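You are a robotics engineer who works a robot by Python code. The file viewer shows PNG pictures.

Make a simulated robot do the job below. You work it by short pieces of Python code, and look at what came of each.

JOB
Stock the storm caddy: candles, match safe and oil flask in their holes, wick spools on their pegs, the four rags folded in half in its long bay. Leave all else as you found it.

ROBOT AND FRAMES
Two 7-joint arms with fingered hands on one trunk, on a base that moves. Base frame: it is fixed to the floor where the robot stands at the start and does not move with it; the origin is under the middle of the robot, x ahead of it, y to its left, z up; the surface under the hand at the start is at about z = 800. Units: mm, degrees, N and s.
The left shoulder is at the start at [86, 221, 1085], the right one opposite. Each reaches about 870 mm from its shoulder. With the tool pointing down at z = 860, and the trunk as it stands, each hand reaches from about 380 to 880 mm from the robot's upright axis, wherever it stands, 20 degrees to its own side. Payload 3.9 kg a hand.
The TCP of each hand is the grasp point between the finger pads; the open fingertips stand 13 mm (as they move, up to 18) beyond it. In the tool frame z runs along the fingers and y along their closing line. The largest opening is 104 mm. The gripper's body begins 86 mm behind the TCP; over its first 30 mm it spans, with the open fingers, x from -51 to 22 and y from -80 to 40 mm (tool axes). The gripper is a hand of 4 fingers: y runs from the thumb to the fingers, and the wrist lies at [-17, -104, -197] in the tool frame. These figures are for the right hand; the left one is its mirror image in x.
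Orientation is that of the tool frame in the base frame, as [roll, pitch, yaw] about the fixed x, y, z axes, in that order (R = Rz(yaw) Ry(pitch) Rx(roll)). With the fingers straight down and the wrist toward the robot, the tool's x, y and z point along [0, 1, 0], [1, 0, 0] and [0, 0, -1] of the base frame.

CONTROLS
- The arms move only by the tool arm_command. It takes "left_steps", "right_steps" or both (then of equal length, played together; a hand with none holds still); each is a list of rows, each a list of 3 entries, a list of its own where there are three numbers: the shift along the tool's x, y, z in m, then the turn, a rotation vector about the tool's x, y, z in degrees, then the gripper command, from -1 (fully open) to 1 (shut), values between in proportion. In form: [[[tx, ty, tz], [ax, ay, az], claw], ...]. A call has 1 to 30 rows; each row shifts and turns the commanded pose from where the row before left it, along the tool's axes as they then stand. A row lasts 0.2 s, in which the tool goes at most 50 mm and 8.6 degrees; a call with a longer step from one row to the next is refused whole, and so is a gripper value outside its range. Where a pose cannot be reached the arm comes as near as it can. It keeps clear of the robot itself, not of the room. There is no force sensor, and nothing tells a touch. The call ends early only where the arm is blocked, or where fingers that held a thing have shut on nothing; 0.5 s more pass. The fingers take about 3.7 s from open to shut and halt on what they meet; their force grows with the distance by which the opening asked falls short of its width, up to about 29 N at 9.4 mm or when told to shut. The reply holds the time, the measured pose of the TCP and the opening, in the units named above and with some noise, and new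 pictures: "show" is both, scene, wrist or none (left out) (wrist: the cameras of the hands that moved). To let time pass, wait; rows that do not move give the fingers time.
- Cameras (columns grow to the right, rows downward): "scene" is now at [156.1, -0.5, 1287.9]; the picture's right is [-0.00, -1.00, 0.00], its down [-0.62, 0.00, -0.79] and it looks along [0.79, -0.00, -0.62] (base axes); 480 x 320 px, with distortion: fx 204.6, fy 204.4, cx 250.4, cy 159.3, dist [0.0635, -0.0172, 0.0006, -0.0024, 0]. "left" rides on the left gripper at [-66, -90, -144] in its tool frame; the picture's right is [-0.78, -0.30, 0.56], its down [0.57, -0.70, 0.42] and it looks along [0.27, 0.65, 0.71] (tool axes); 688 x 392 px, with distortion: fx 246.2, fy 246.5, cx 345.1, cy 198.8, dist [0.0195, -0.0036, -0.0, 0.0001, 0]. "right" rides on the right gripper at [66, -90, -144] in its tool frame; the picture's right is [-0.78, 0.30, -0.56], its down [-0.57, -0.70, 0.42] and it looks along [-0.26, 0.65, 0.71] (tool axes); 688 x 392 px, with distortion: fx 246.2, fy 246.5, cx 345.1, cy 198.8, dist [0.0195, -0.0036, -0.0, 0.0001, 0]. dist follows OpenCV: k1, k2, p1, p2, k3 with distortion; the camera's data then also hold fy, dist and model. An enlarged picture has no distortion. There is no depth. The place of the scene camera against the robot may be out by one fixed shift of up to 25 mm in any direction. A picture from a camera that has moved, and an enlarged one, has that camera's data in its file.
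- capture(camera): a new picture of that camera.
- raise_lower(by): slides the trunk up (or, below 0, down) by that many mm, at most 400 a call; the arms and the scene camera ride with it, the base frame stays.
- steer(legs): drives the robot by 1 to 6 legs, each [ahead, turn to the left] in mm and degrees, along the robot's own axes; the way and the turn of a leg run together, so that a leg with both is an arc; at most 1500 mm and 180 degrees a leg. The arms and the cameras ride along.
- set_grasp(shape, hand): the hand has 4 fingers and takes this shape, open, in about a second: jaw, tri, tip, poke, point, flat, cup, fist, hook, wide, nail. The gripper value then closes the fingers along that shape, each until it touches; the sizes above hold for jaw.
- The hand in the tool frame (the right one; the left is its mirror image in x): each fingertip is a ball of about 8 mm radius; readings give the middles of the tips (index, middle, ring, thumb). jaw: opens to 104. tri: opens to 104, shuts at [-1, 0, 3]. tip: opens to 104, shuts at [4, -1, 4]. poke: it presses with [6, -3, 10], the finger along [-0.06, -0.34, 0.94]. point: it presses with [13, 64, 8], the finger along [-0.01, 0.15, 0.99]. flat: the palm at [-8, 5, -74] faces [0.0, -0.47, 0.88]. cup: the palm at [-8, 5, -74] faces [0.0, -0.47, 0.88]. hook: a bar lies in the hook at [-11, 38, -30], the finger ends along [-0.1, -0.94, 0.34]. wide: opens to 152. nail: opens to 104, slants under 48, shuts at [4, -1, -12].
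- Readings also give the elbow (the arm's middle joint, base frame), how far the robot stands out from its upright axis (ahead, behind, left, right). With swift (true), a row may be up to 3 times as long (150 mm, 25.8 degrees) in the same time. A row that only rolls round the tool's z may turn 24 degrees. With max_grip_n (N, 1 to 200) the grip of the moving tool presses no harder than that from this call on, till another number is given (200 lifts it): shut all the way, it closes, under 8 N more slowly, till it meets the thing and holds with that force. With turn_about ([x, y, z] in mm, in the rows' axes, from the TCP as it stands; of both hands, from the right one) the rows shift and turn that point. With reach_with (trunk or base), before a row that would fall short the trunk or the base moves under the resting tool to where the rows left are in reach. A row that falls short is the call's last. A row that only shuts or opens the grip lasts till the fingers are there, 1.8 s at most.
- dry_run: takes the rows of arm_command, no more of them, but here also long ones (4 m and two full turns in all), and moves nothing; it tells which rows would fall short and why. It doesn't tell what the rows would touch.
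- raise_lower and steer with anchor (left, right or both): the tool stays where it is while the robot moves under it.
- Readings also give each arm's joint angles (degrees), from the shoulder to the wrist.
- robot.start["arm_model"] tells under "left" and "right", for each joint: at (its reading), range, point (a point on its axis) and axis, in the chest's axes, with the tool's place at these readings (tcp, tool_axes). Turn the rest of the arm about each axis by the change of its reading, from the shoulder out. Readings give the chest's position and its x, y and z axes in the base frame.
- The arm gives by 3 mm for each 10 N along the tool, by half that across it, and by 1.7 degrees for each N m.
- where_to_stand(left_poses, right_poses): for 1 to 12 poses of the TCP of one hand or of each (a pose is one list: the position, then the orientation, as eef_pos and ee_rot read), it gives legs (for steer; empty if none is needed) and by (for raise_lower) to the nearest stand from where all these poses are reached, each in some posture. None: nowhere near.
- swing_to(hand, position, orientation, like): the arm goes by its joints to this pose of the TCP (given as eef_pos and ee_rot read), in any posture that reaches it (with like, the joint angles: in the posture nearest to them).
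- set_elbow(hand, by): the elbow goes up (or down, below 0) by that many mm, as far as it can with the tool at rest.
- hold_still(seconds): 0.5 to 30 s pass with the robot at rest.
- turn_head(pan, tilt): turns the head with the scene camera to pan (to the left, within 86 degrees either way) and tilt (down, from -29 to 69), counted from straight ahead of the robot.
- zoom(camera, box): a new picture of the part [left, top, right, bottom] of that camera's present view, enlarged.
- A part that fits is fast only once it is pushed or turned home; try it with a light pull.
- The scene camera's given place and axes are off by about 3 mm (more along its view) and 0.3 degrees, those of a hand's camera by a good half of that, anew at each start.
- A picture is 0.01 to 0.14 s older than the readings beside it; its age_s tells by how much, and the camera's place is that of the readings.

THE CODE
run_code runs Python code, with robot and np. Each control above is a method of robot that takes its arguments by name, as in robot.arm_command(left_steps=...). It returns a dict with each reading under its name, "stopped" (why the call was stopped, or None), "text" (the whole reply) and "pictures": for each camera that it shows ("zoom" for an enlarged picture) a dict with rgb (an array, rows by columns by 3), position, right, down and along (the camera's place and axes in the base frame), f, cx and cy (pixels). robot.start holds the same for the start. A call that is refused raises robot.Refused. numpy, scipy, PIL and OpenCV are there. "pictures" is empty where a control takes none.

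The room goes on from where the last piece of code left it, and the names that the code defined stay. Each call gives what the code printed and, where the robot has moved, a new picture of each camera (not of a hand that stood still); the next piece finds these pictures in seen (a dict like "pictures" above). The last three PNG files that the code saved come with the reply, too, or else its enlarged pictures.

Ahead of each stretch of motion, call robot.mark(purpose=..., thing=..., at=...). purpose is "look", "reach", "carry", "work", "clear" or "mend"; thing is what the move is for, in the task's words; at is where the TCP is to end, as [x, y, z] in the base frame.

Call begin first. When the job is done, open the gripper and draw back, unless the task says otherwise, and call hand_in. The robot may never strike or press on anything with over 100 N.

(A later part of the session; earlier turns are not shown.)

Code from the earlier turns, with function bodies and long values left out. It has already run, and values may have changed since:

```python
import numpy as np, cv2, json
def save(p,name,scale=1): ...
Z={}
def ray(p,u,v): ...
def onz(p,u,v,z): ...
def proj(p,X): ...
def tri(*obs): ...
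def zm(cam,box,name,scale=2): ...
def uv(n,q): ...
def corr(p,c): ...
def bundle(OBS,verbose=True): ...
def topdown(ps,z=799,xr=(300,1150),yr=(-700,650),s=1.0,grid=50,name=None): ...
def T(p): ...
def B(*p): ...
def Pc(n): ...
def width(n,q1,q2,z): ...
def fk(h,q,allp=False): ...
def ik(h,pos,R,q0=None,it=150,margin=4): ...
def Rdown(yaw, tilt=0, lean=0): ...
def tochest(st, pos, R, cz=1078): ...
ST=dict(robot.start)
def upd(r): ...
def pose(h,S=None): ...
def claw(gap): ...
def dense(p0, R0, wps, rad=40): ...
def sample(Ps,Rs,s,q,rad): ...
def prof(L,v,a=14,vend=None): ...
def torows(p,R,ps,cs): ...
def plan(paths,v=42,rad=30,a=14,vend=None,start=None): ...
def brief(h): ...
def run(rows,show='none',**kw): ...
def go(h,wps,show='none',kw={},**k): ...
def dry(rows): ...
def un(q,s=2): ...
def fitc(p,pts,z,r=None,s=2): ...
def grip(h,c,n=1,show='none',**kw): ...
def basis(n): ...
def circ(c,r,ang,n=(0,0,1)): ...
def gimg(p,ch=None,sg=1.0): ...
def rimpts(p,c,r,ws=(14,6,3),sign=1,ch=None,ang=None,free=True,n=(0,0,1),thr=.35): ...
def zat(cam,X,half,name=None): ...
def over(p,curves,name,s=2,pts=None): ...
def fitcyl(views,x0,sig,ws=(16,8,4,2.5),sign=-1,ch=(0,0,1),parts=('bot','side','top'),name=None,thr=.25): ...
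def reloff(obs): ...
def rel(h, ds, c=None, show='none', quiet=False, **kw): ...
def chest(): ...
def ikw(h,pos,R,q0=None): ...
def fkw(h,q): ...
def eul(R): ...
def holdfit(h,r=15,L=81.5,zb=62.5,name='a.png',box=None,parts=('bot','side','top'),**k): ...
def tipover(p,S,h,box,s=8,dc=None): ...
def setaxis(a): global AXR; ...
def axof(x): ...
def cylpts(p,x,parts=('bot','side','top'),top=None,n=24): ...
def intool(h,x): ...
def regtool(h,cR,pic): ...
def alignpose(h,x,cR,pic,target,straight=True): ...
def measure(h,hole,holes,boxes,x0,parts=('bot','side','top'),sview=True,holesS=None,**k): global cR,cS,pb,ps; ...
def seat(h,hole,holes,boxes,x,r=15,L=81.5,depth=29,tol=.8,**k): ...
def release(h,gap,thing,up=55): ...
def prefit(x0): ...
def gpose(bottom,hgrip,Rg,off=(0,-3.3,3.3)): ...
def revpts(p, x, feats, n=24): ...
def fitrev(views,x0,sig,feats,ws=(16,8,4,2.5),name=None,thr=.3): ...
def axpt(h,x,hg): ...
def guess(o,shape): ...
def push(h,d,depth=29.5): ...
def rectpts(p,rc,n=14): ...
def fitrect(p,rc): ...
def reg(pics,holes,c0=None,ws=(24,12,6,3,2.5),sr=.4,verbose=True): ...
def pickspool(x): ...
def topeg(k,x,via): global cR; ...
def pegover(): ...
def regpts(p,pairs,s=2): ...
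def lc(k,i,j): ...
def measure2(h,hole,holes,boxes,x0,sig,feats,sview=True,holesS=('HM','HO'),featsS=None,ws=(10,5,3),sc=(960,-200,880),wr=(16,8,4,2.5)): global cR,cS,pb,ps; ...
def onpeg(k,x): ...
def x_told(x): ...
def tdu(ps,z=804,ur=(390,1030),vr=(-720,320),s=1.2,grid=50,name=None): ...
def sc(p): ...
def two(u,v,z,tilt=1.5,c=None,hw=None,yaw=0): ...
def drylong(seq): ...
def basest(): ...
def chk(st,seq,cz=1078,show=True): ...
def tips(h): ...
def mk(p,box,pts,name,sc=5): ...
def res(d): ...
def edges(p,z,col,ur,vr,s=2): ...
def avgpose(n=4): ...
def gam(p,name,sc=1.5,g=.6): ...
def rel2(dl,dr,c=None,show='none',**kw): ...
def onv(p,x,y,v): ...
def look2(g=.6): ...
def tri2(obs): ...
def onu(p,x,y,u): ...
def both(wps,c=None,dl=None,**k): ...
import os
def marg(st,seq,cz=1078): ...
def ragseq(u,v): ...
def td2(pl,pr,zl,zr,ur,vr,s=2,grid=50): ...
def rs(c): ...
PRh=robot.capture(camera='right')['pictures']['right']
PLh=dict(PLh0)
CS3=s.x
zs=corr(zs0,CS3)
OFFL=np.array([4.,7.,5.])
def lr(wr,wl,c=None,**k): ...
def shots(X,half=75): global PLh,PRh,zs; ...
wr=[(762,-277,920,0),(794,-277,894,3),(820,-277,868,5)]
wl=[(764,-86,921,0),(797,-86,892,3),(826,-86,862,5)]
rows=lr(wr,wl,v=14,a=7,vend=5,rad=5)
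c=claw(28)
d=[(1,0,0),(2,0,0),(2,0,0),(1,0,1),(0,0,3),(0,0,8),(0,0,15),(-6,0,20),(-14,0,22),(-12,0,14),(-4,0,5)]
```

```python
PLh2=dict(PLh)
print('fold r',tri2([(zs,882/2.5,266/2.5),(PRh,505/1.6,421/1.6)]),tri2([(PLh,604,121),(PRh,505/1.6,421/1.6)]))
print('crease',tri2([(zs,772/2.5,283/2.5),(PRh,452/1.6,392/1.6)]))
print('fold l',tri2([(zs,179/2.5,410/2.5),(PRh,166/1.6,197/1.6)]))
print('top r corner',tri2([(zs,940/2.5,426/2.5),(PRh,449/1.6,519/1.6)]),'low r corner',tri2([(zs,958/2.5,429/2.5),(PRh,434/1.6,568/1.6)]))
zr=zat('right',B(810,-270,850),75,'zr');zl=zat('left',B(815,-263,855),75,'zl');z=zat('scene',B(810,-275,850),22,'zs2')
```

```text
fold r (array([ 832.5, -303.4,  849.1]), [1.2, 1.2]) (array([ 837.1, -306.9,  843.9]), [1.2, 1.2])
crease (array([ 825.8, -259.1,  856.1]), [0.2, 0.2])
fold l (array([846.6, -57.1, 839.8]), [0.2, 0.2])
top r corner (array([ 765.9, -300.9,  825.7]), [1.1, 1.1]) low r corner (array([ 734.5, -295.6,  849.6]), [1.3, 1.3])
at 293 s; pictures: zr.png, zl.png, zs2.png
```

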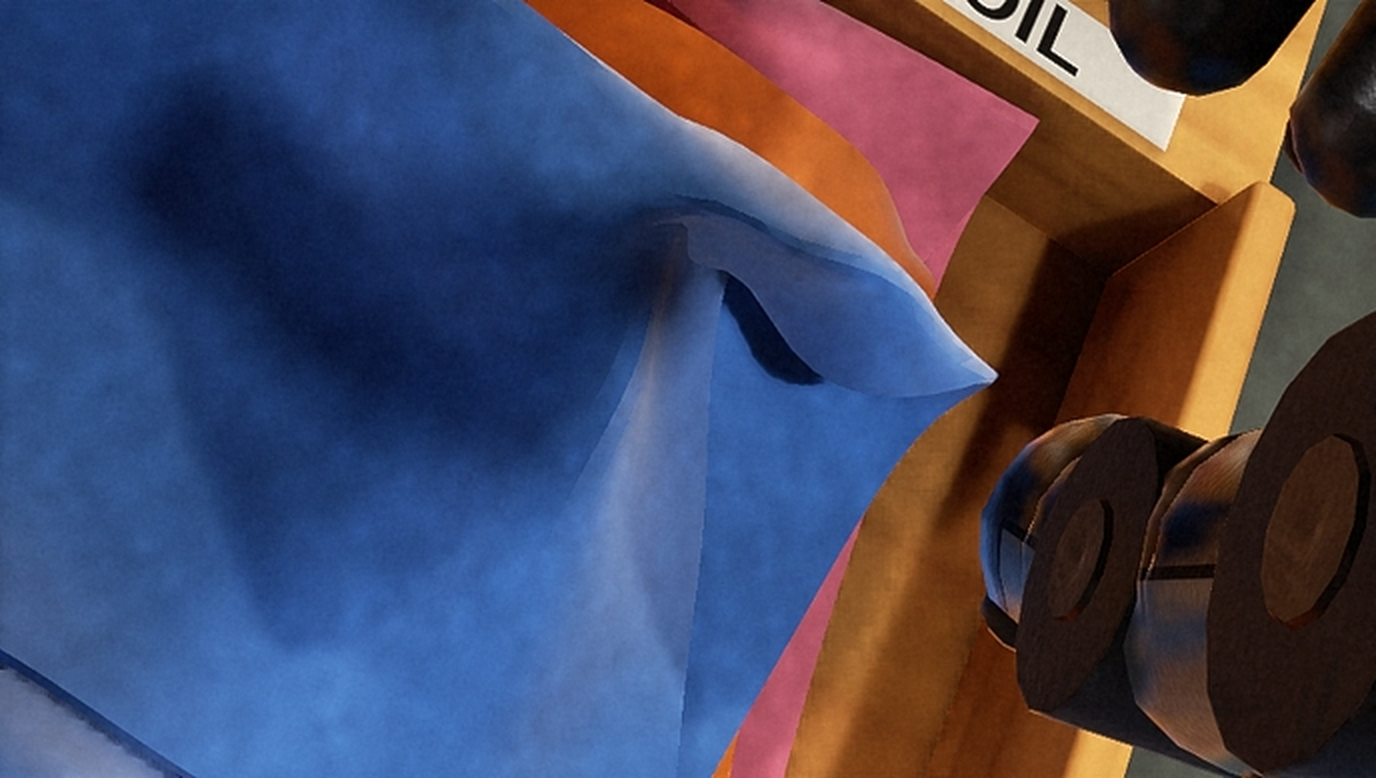

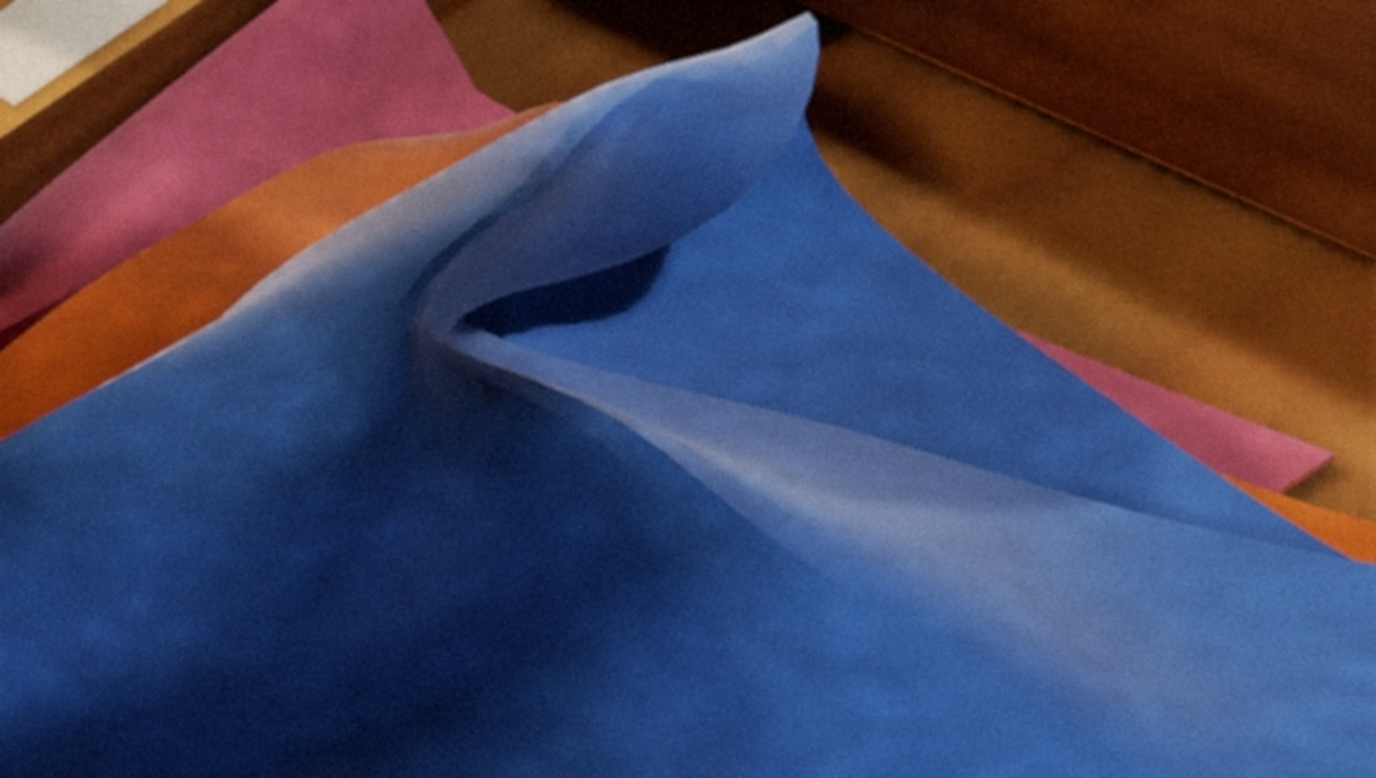

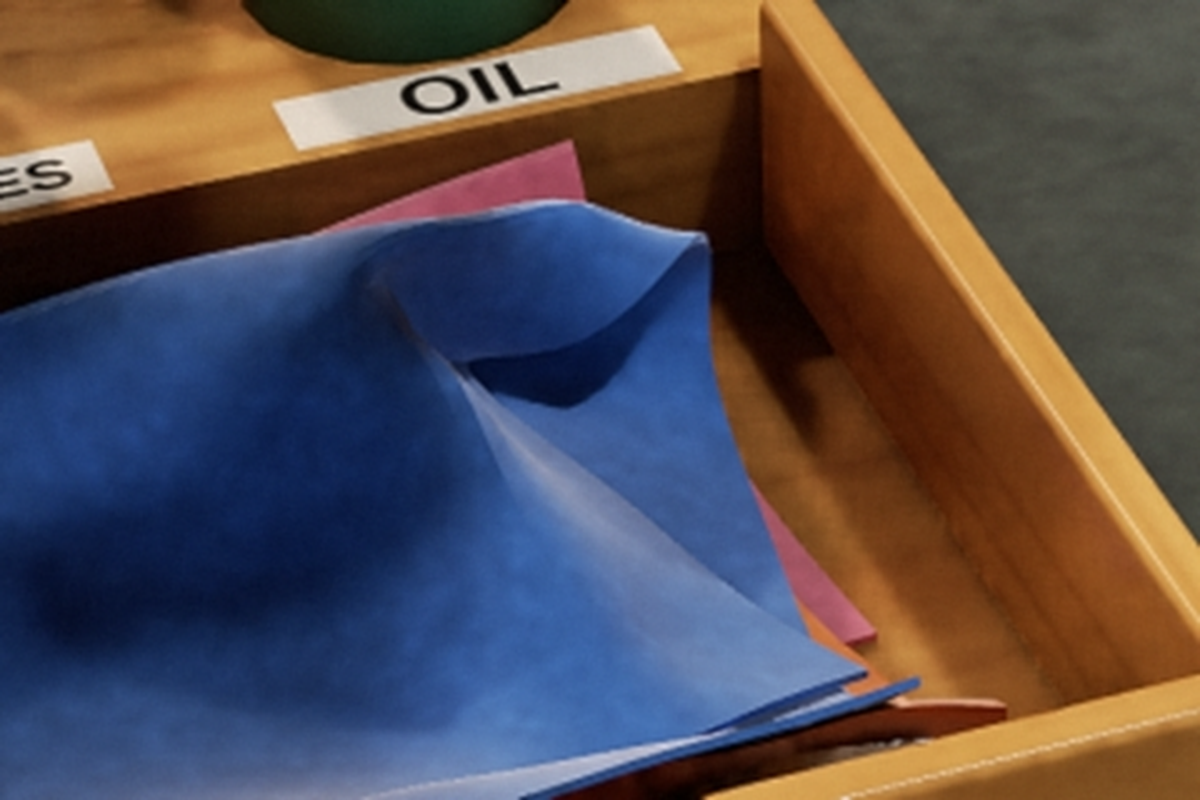

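```python
zl2=dict(zl);zl2['position']=np.array(zl['position'])-B(*OFFL);z2=corr(Z['zs2'],CS3)
for nm,a,b,c in[('junction',(722,275),(462,322),(465,363)),('crease top',(665,225),(425,315),(375,275)),('fold tip',(997,377),(810,13),(703,235)),('hole r',(822,381),(668,247),(640,300))]:
    print(nm,tri2([(zr,a[0]/2,a[1]/2),(zl2,b[0]/2,b[1]/2)]),tri2([(zr,a[0]/2,a[1]/2),(z2,c[0]/2.5,c[1]/2.5)]))
print('top corner',tri2([(z2,866/2.5,674/2.5),(PRh,449/1.6,519/1.6)]),'low corner',tri2([(z2,918/2.5,682/2.5),(PRh,434/1.6,568/1.6)]))
zr2=zat('right',B(765,-275,840),70,'zr');
```

```text
junction (array([ 837.1, -272.5,  832.2]), [1.8, 1.8]) (array([ 832.3, -269.7,  837.4]), [1.4, 1.4])
crease top (array([ 822.5, -257.1,  861.7]), [2.2, 2.2]) (array([ 819.3, -255.1,  863.3]), [1.5, 1.5])
fold tip (array([ 840.4, -309.7,  841.3]), [1.9, 1.9]) (array([ 832.8, -303.8,  849.9]), [2.0, 2.0])
hole r (array([ 835.9, -292.8,  825. ]), [2.0, 2.0]) (array([ 819.5, -286.7,  850.7]), [1.9, 1.9])
top corner (array([ 765.8, -300.9,  826.1]), [1.0, 1.0]) low corner (array([ 734.4, -295.8,  849.8]), [1.0, 1.0])
at 293 s; pictures: zr.png
```

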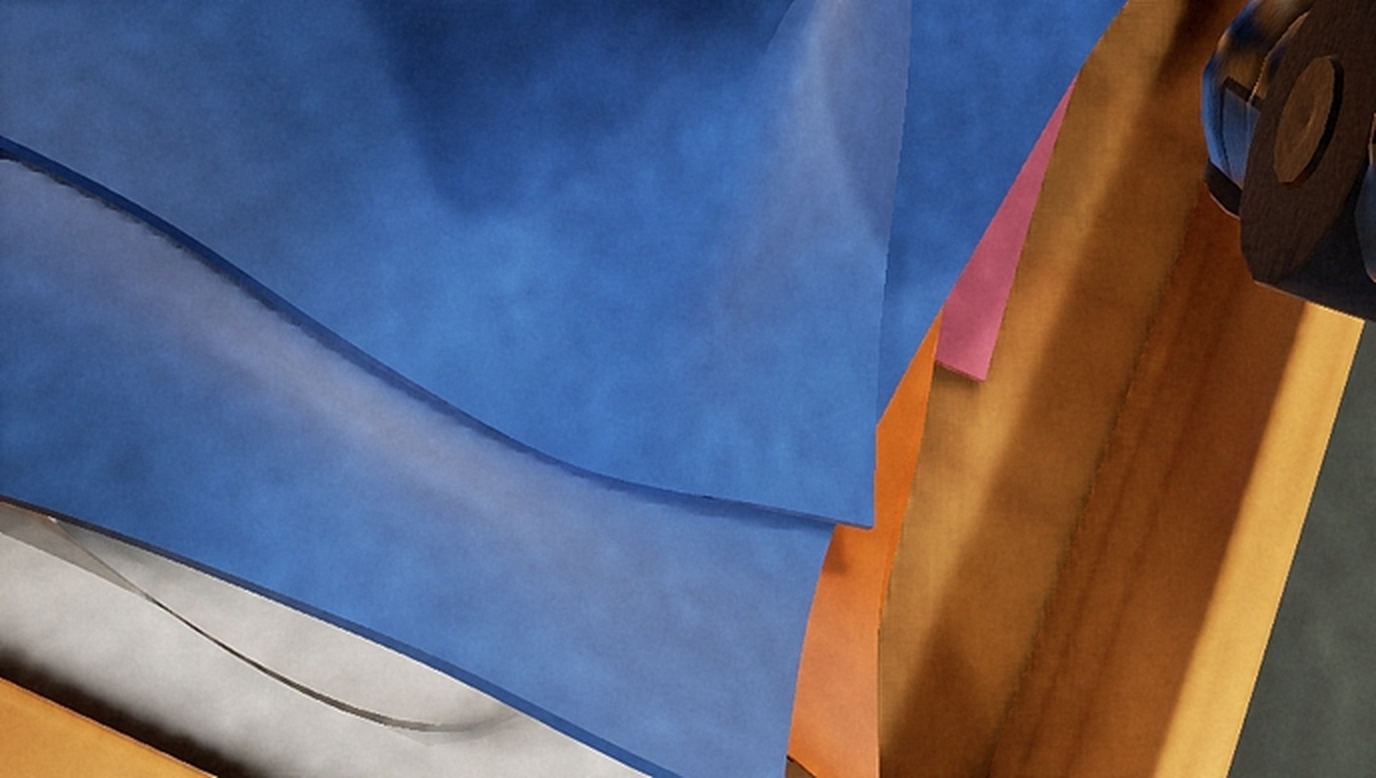

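```python
robot.mark(purpose='mend',thing='rag (blue), tucked edge',at=B(798,-268,866).round().tolist())
rows=plan({'right':[(B(798,-270,905),Rdown(0,0),1),(B(798,-268,868),Rdown(0,0),1)],'left':[(B(700,0,985),Rdown(0,0),-1),(B(620,70,1000),Rdown(0,0),-1)]},v=36,a=12)
dry(rows)
r=run(rows,show='none',max_grip_n=8)
print(ST['right_fingertips'])
robot.mark(purpose='mend',thing='rag (blue), tucked edge',at=B(773,-279,843).round().tolist())
r=go('right',[(B(798,-268,841.5),Rdown(0,0)),(B(785,-274,841.5),Rdown(0,0)),(B(773,-279,843),Rdown(0,0)),(B(773,-279,868),Rdown(0,0)),(B(775,-262,915),Rdown(0,0))],v=11,a=7,rad=3)
```

```text
10 rows: every row is in reach
left fingertips at the last pose, as now bent (base frame): [[599.0, 235.0, 996.0], [594.0, 254.0, 996.0], [561.0, 264.0, 1054.0], [554.0, 231.0, 996.0]]
right fingertips at the last pose, as now bent (base frame): [[860.0, -23.0, 865.0], [865.0, -42.0, 865.0], [842.0, -68.0, 923.0], [819.0, -44.0, 866.0]]
["left joints allow a turn about the tool's z of: [240.0, -130.0]", "right joints allow a turn about the tool's z of: [90.0, -70.0]"]
right t 295.9 uvz [ 797.9 -267.8  868.1] yaw -0.1 zaxis [0.0, 0.003, -1.0] gap 0.0 q [ 67.  42. -61.  86.  51. -66.  48.] chestz 1078.4
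left t 295.9 uvz [619.3  69.5 999.7] yaw -0.2 zaxis [0.005, 0.005, -1.0] gap 96.7 q [ 42.  84. -22. 144.  67. -93.  76.] chestz 1078.4
[[7.3, 4.1, 4.5], [-11.0, 2.5, 2.6], [-29.3, -5.4, -59.5], [0.7, -7.7, 2.0]]
["right joints allow a turn about the tool's z of: [100.0, -90.0]"]
right t 298.9 uvz [ 775.3 -262.   915.5] yaw -0.1 zaxis [0.003, -0.002, -1.0] gap 0.0 q [ 69.  47. -58.  93.  54. -72.  50.] chestz 1076.8
at 299 s; pictures: scene, right, left
```

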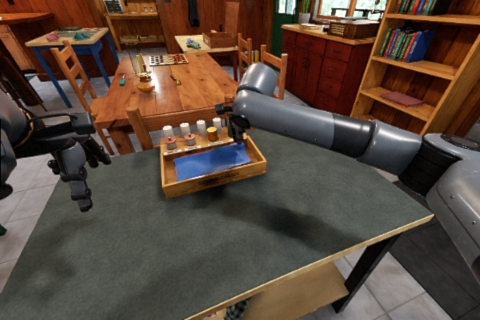

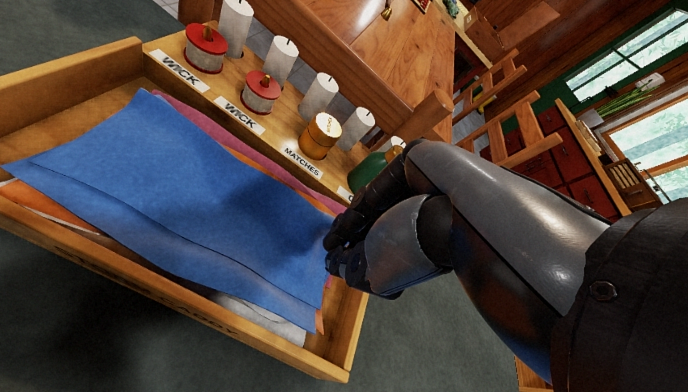

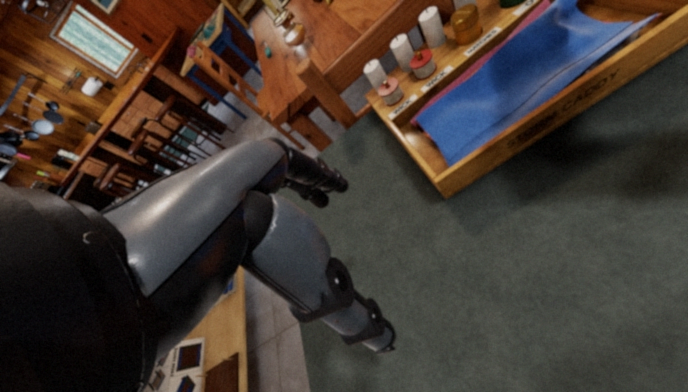

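```python
PRh=robot.capture(camera='right')['pictures']['right']
zs=corr(zat('scene',B(800,-185,850),60,'zs'),CS3)
save(PRh,'r.png',1.6)
tdu([PRh],z=840,ur=(700,920),vr=(-350,-10),s=3,grid=20,name='td_r.png');
```

```text
at 301 s; pictures: zs.png, r.png, td_r.png
```

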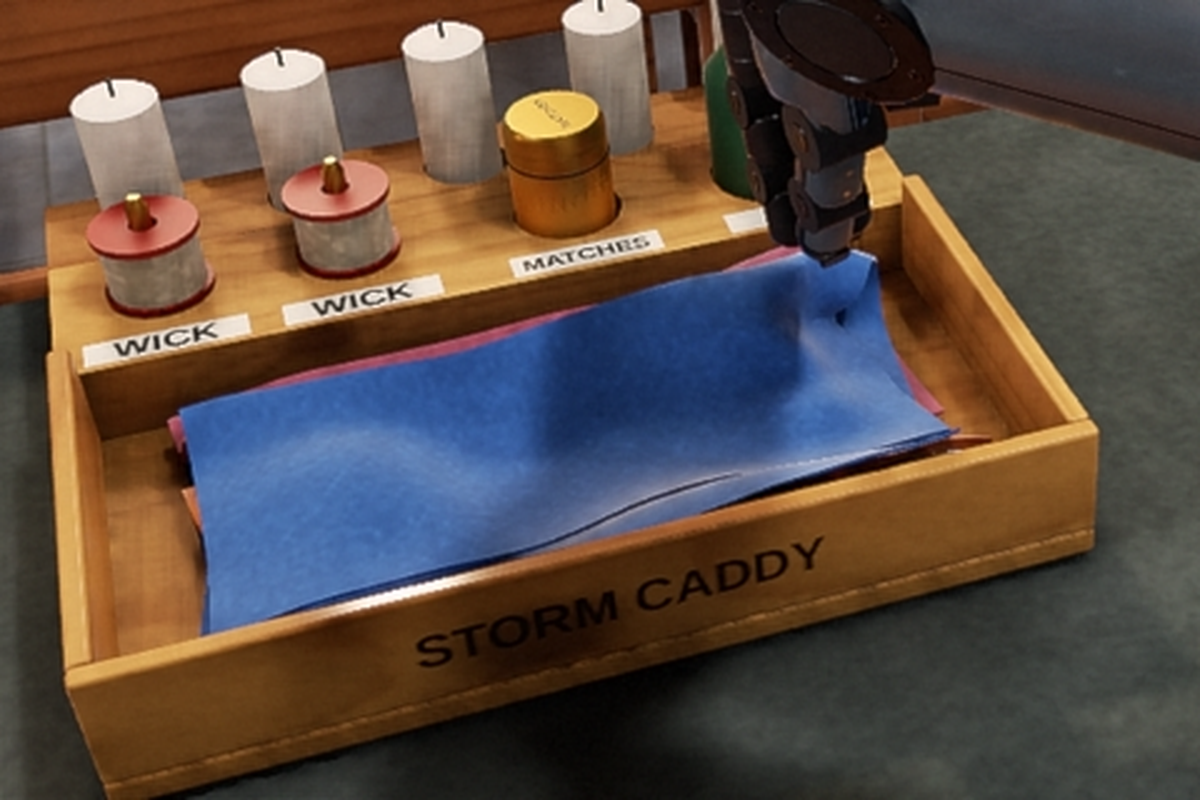

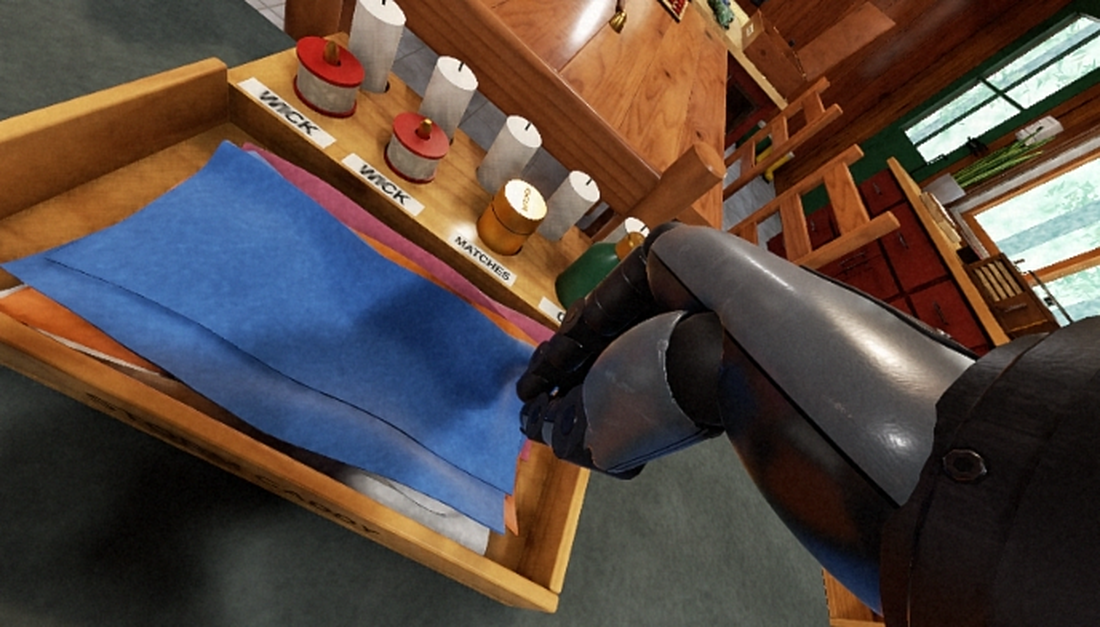

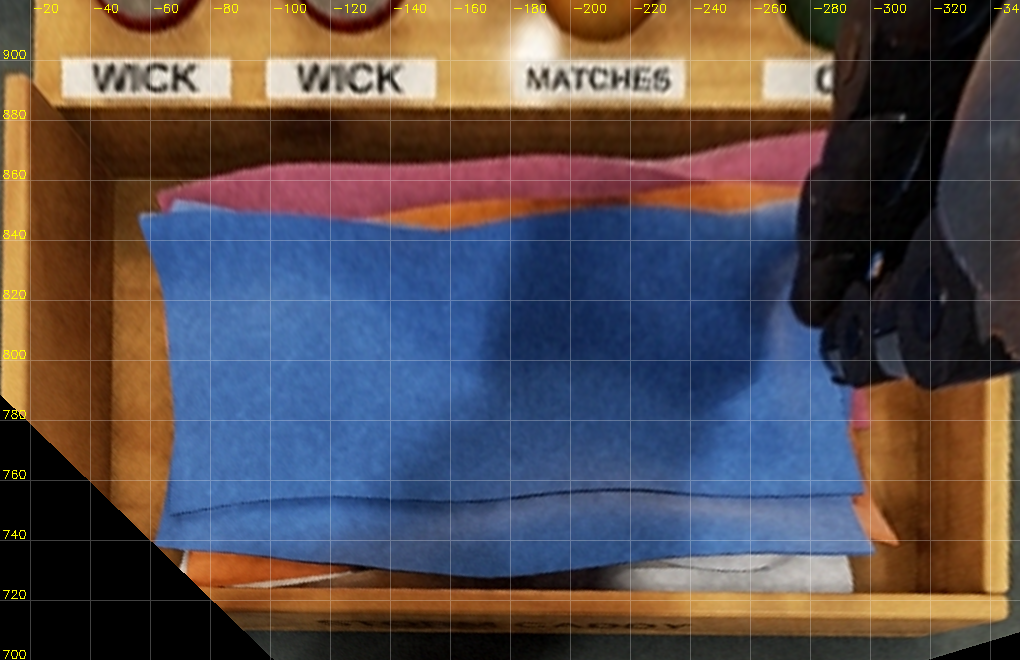

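```python
z2=corr(zat('scene',B(760,-260,845),22,'zs2'),CS3)
zr2=zat('right',B(755,-265,840),80,'zr');
PL5=robot.capture(camera='left')['pictures']['left']
zl5=zat('left',B(770,-200,845),110,'zl')
```

```text
at 304 s; pictures: zs2.png, zr.png, zl.png
```

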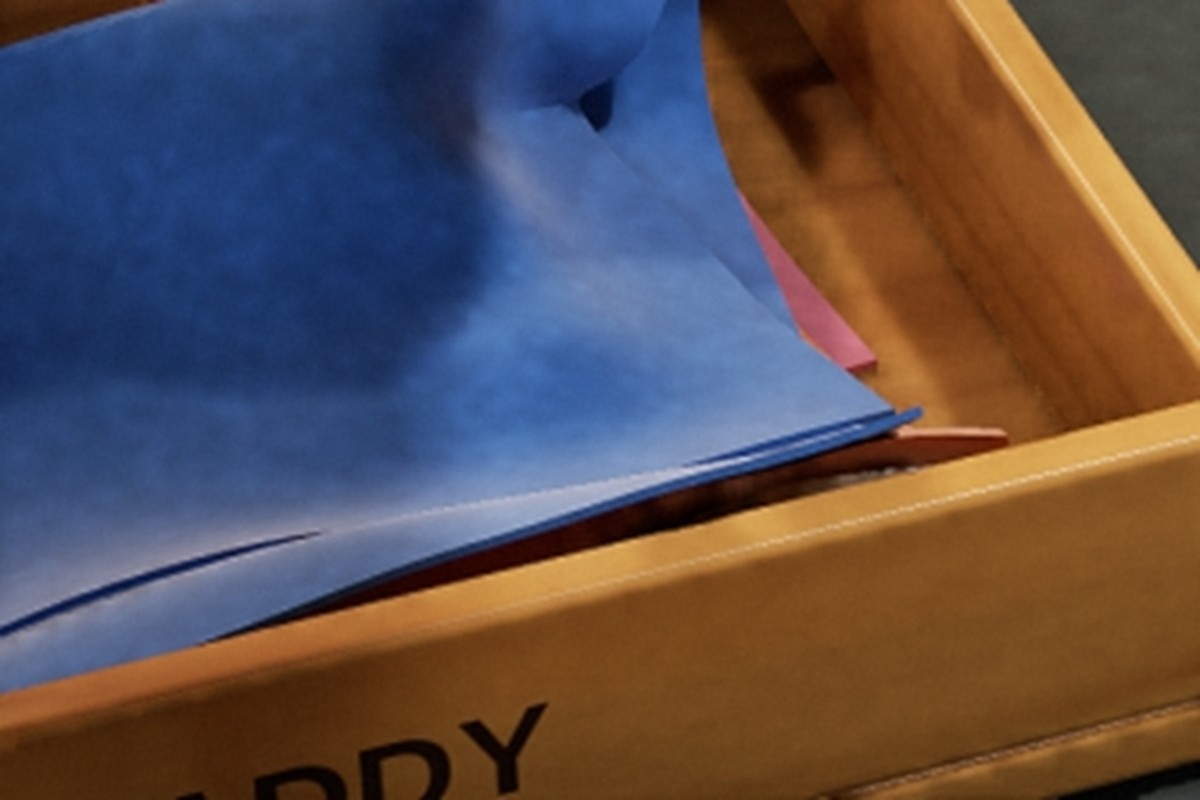

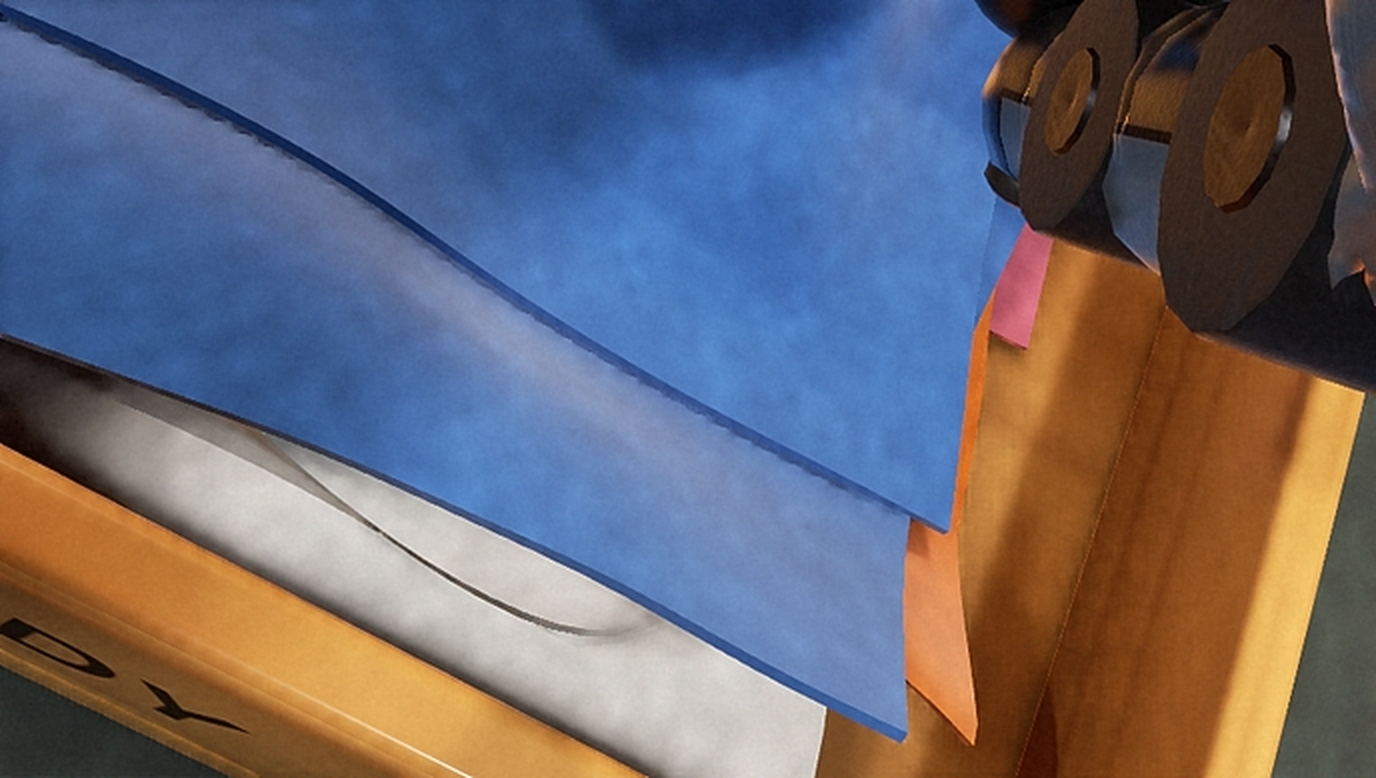

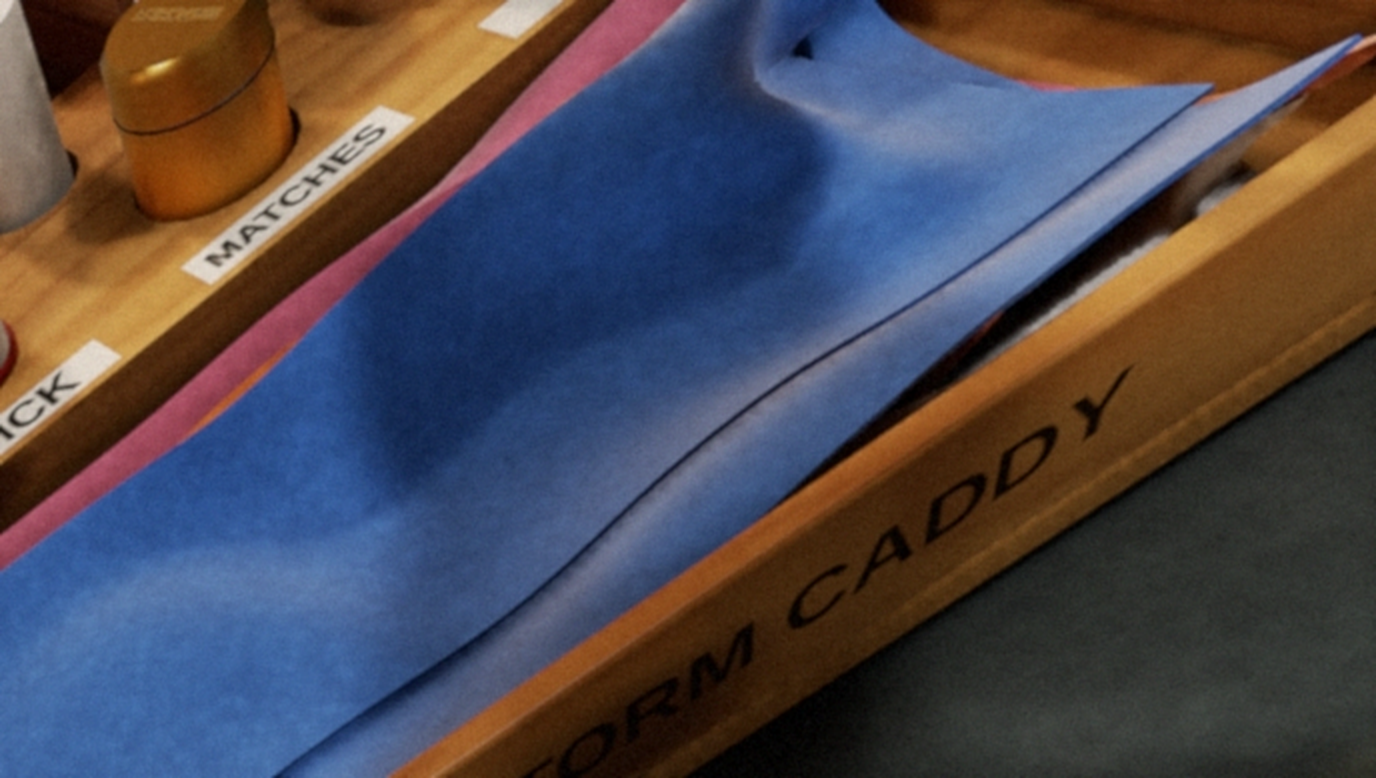

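```python
print(pose('right'))
print(pose('left'))
```

```text
(array([817.5, -38.1, 915.5]), array([[-0.3,  1. ,  0. ],
       [ 1. ,  0.3, -0. ],
       [-0. ,  0. , -1. ]]))
(array([576.6, 237.8, 999.5]), array([[-0.3,  1. ,  0. ],
       [ 1. ,  0.3,  0. ],
       [ 0. ,  0. , -1. ]]))
at 304 s; pictures: none, as the robot has not moved
```

```python
brief('right');brief('left')
rows=plan({'right':[(B(745,-285,975),Rdown(0,0),-1),(B(610,-390,1000),Rdown(0,0),-1)]})
dry(rows)
r=robot.capture(camera='scene')
from PIL import Image
Image.fromarray(r['pictures']['scene']['rgb']).resize((1440,960),Image.LANCZOS).save('sc.png')
```

```text
right t 298.9 uvz [ 775.3 -262.   915.5] yaw -0.1 zaxis [0.003, -0.002, -1.0] gap 0.0 q [ 69.  47. -58.  93.  54. -72.  50.] chestz 1076.8
left t 298.9 uvz [619.8  69.7 999.5] yaw -0.2 zaxis [0.005, 0.005, -1.0] gap 96.7 q [ 42.  84. -22. 144.  67. -94.  76.] chestz 1076.8
9 rows: every row is in reach
right fingertips at the last pose, as now bent (base frame): [[696.0, -199.0, 996.0], [700.0, -217.0, 998.0], [696.0, -237.0, 1061.0], [687.0, -209.0, 998.0]]
at 306 s; pictures: scene, sc.png
```

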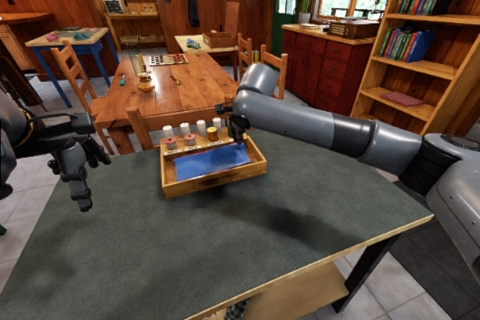

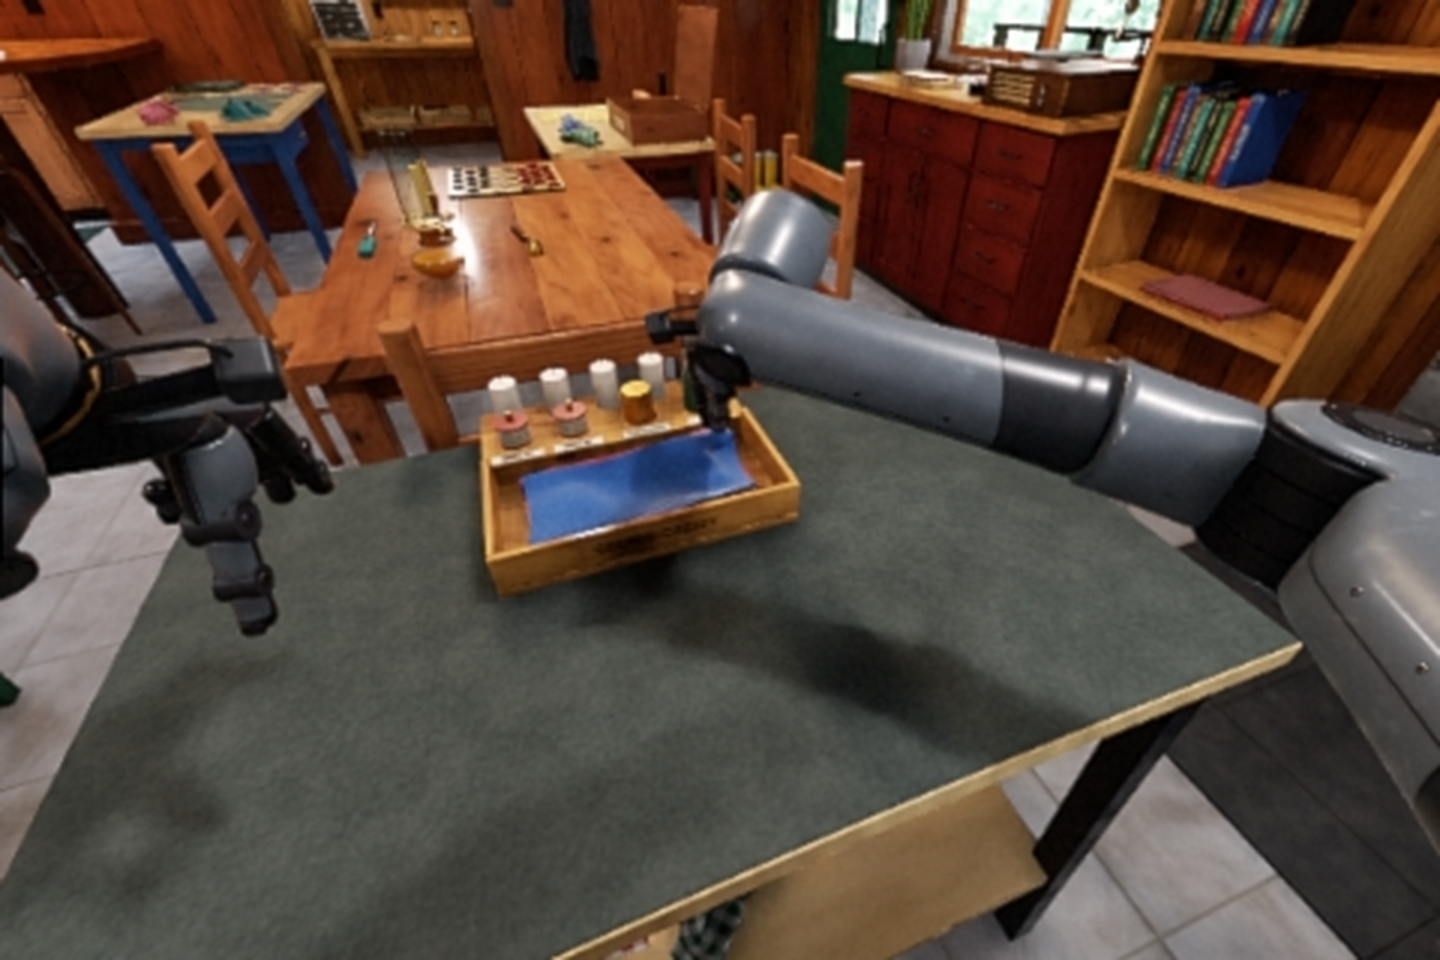

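```python
tgt=B(610,-390,1000)
robot.mark(purpose='clear',thing='storm caddy',at=[float(x) for x in tgt])
run(rows,'none')
brief('right')
im=corr(zat('scene',B(830,-180,860),60,'zs'),CS3)
print(type(im))
```

```text
["right joints allow a turn about the tool's z of: [160.0, -200.0]"]
right t 308.4 uvz [ 610.3 -389.4 1000.4] yaw 0.0 zaxis [0.005, -0.003, -1.0] gap 95.5 q [ 52.  89. -36. 128.  77. -70.  46.] chestz 1077.2
right t 308.4 uvz [ 610.3 -389.4 1000.4] yaw 0.0 zaxis [0.005, -0.003, -1.0] gap 95.5 q [ 52.  89. -36. 128.  77. -70.  46.] chestz 1077.2
<class 'dict'>
at 309 s; pictures: scene, right, zs.png
```

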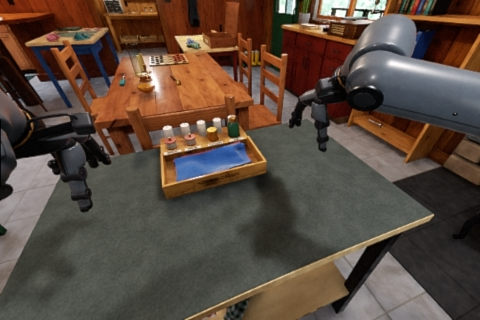

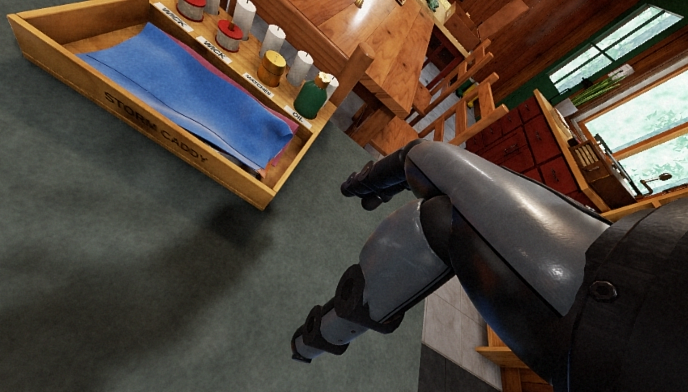

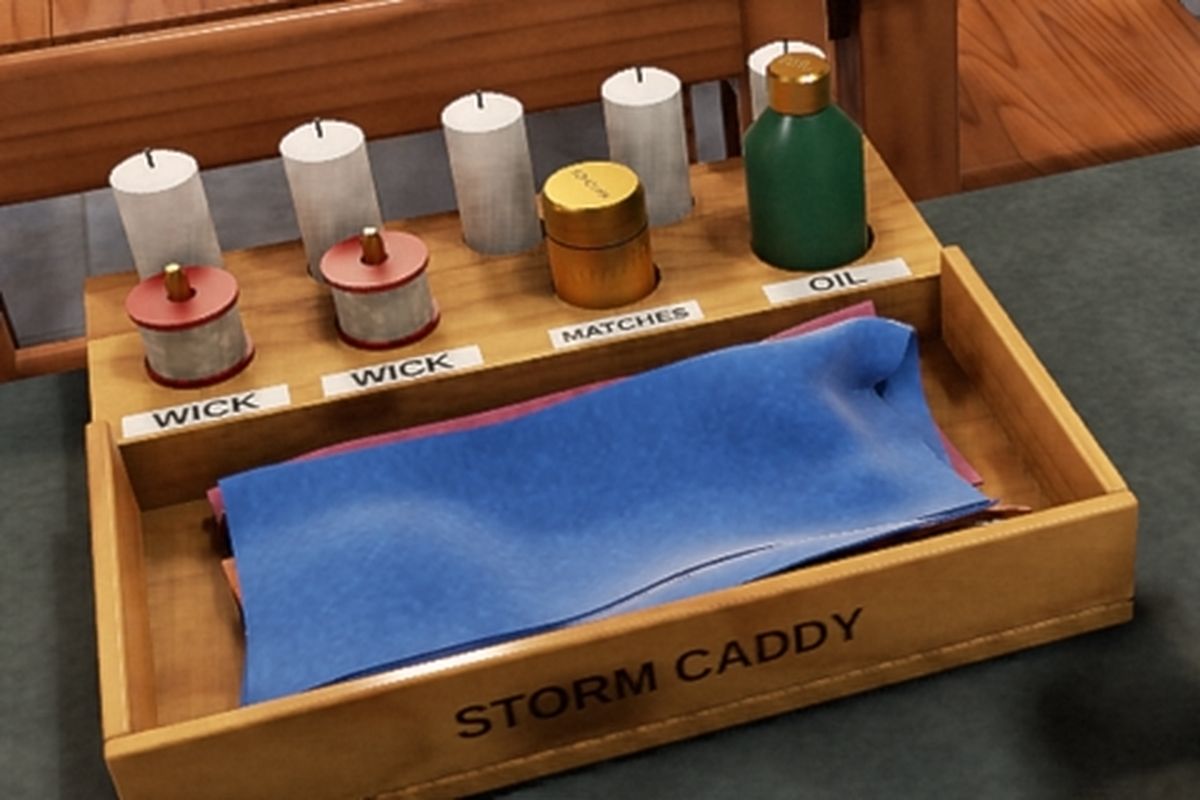

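```python
robot.zoom(camera='right',box=[10,0,370,215])
robot.zoom(camera='left',box=[330,0,688,215])
```

```text
at 311 s; pictures: 634_zoom.png, 635_zoom.png
```

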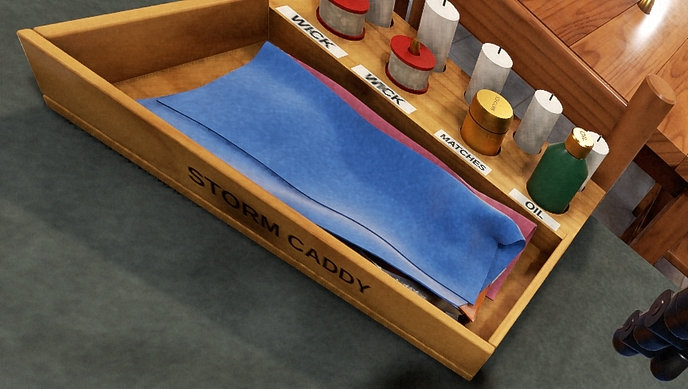

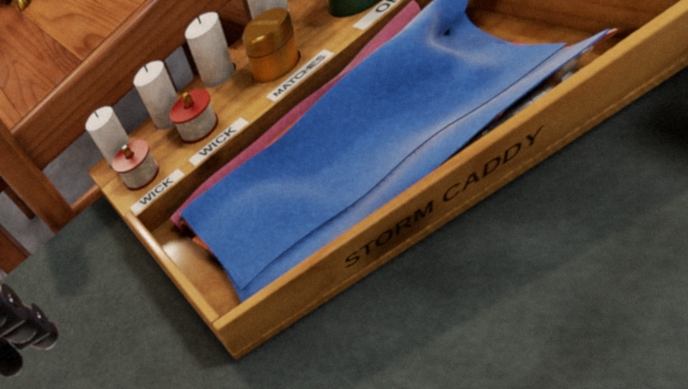

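Request:
hand_in()

```text
Handed in.
```

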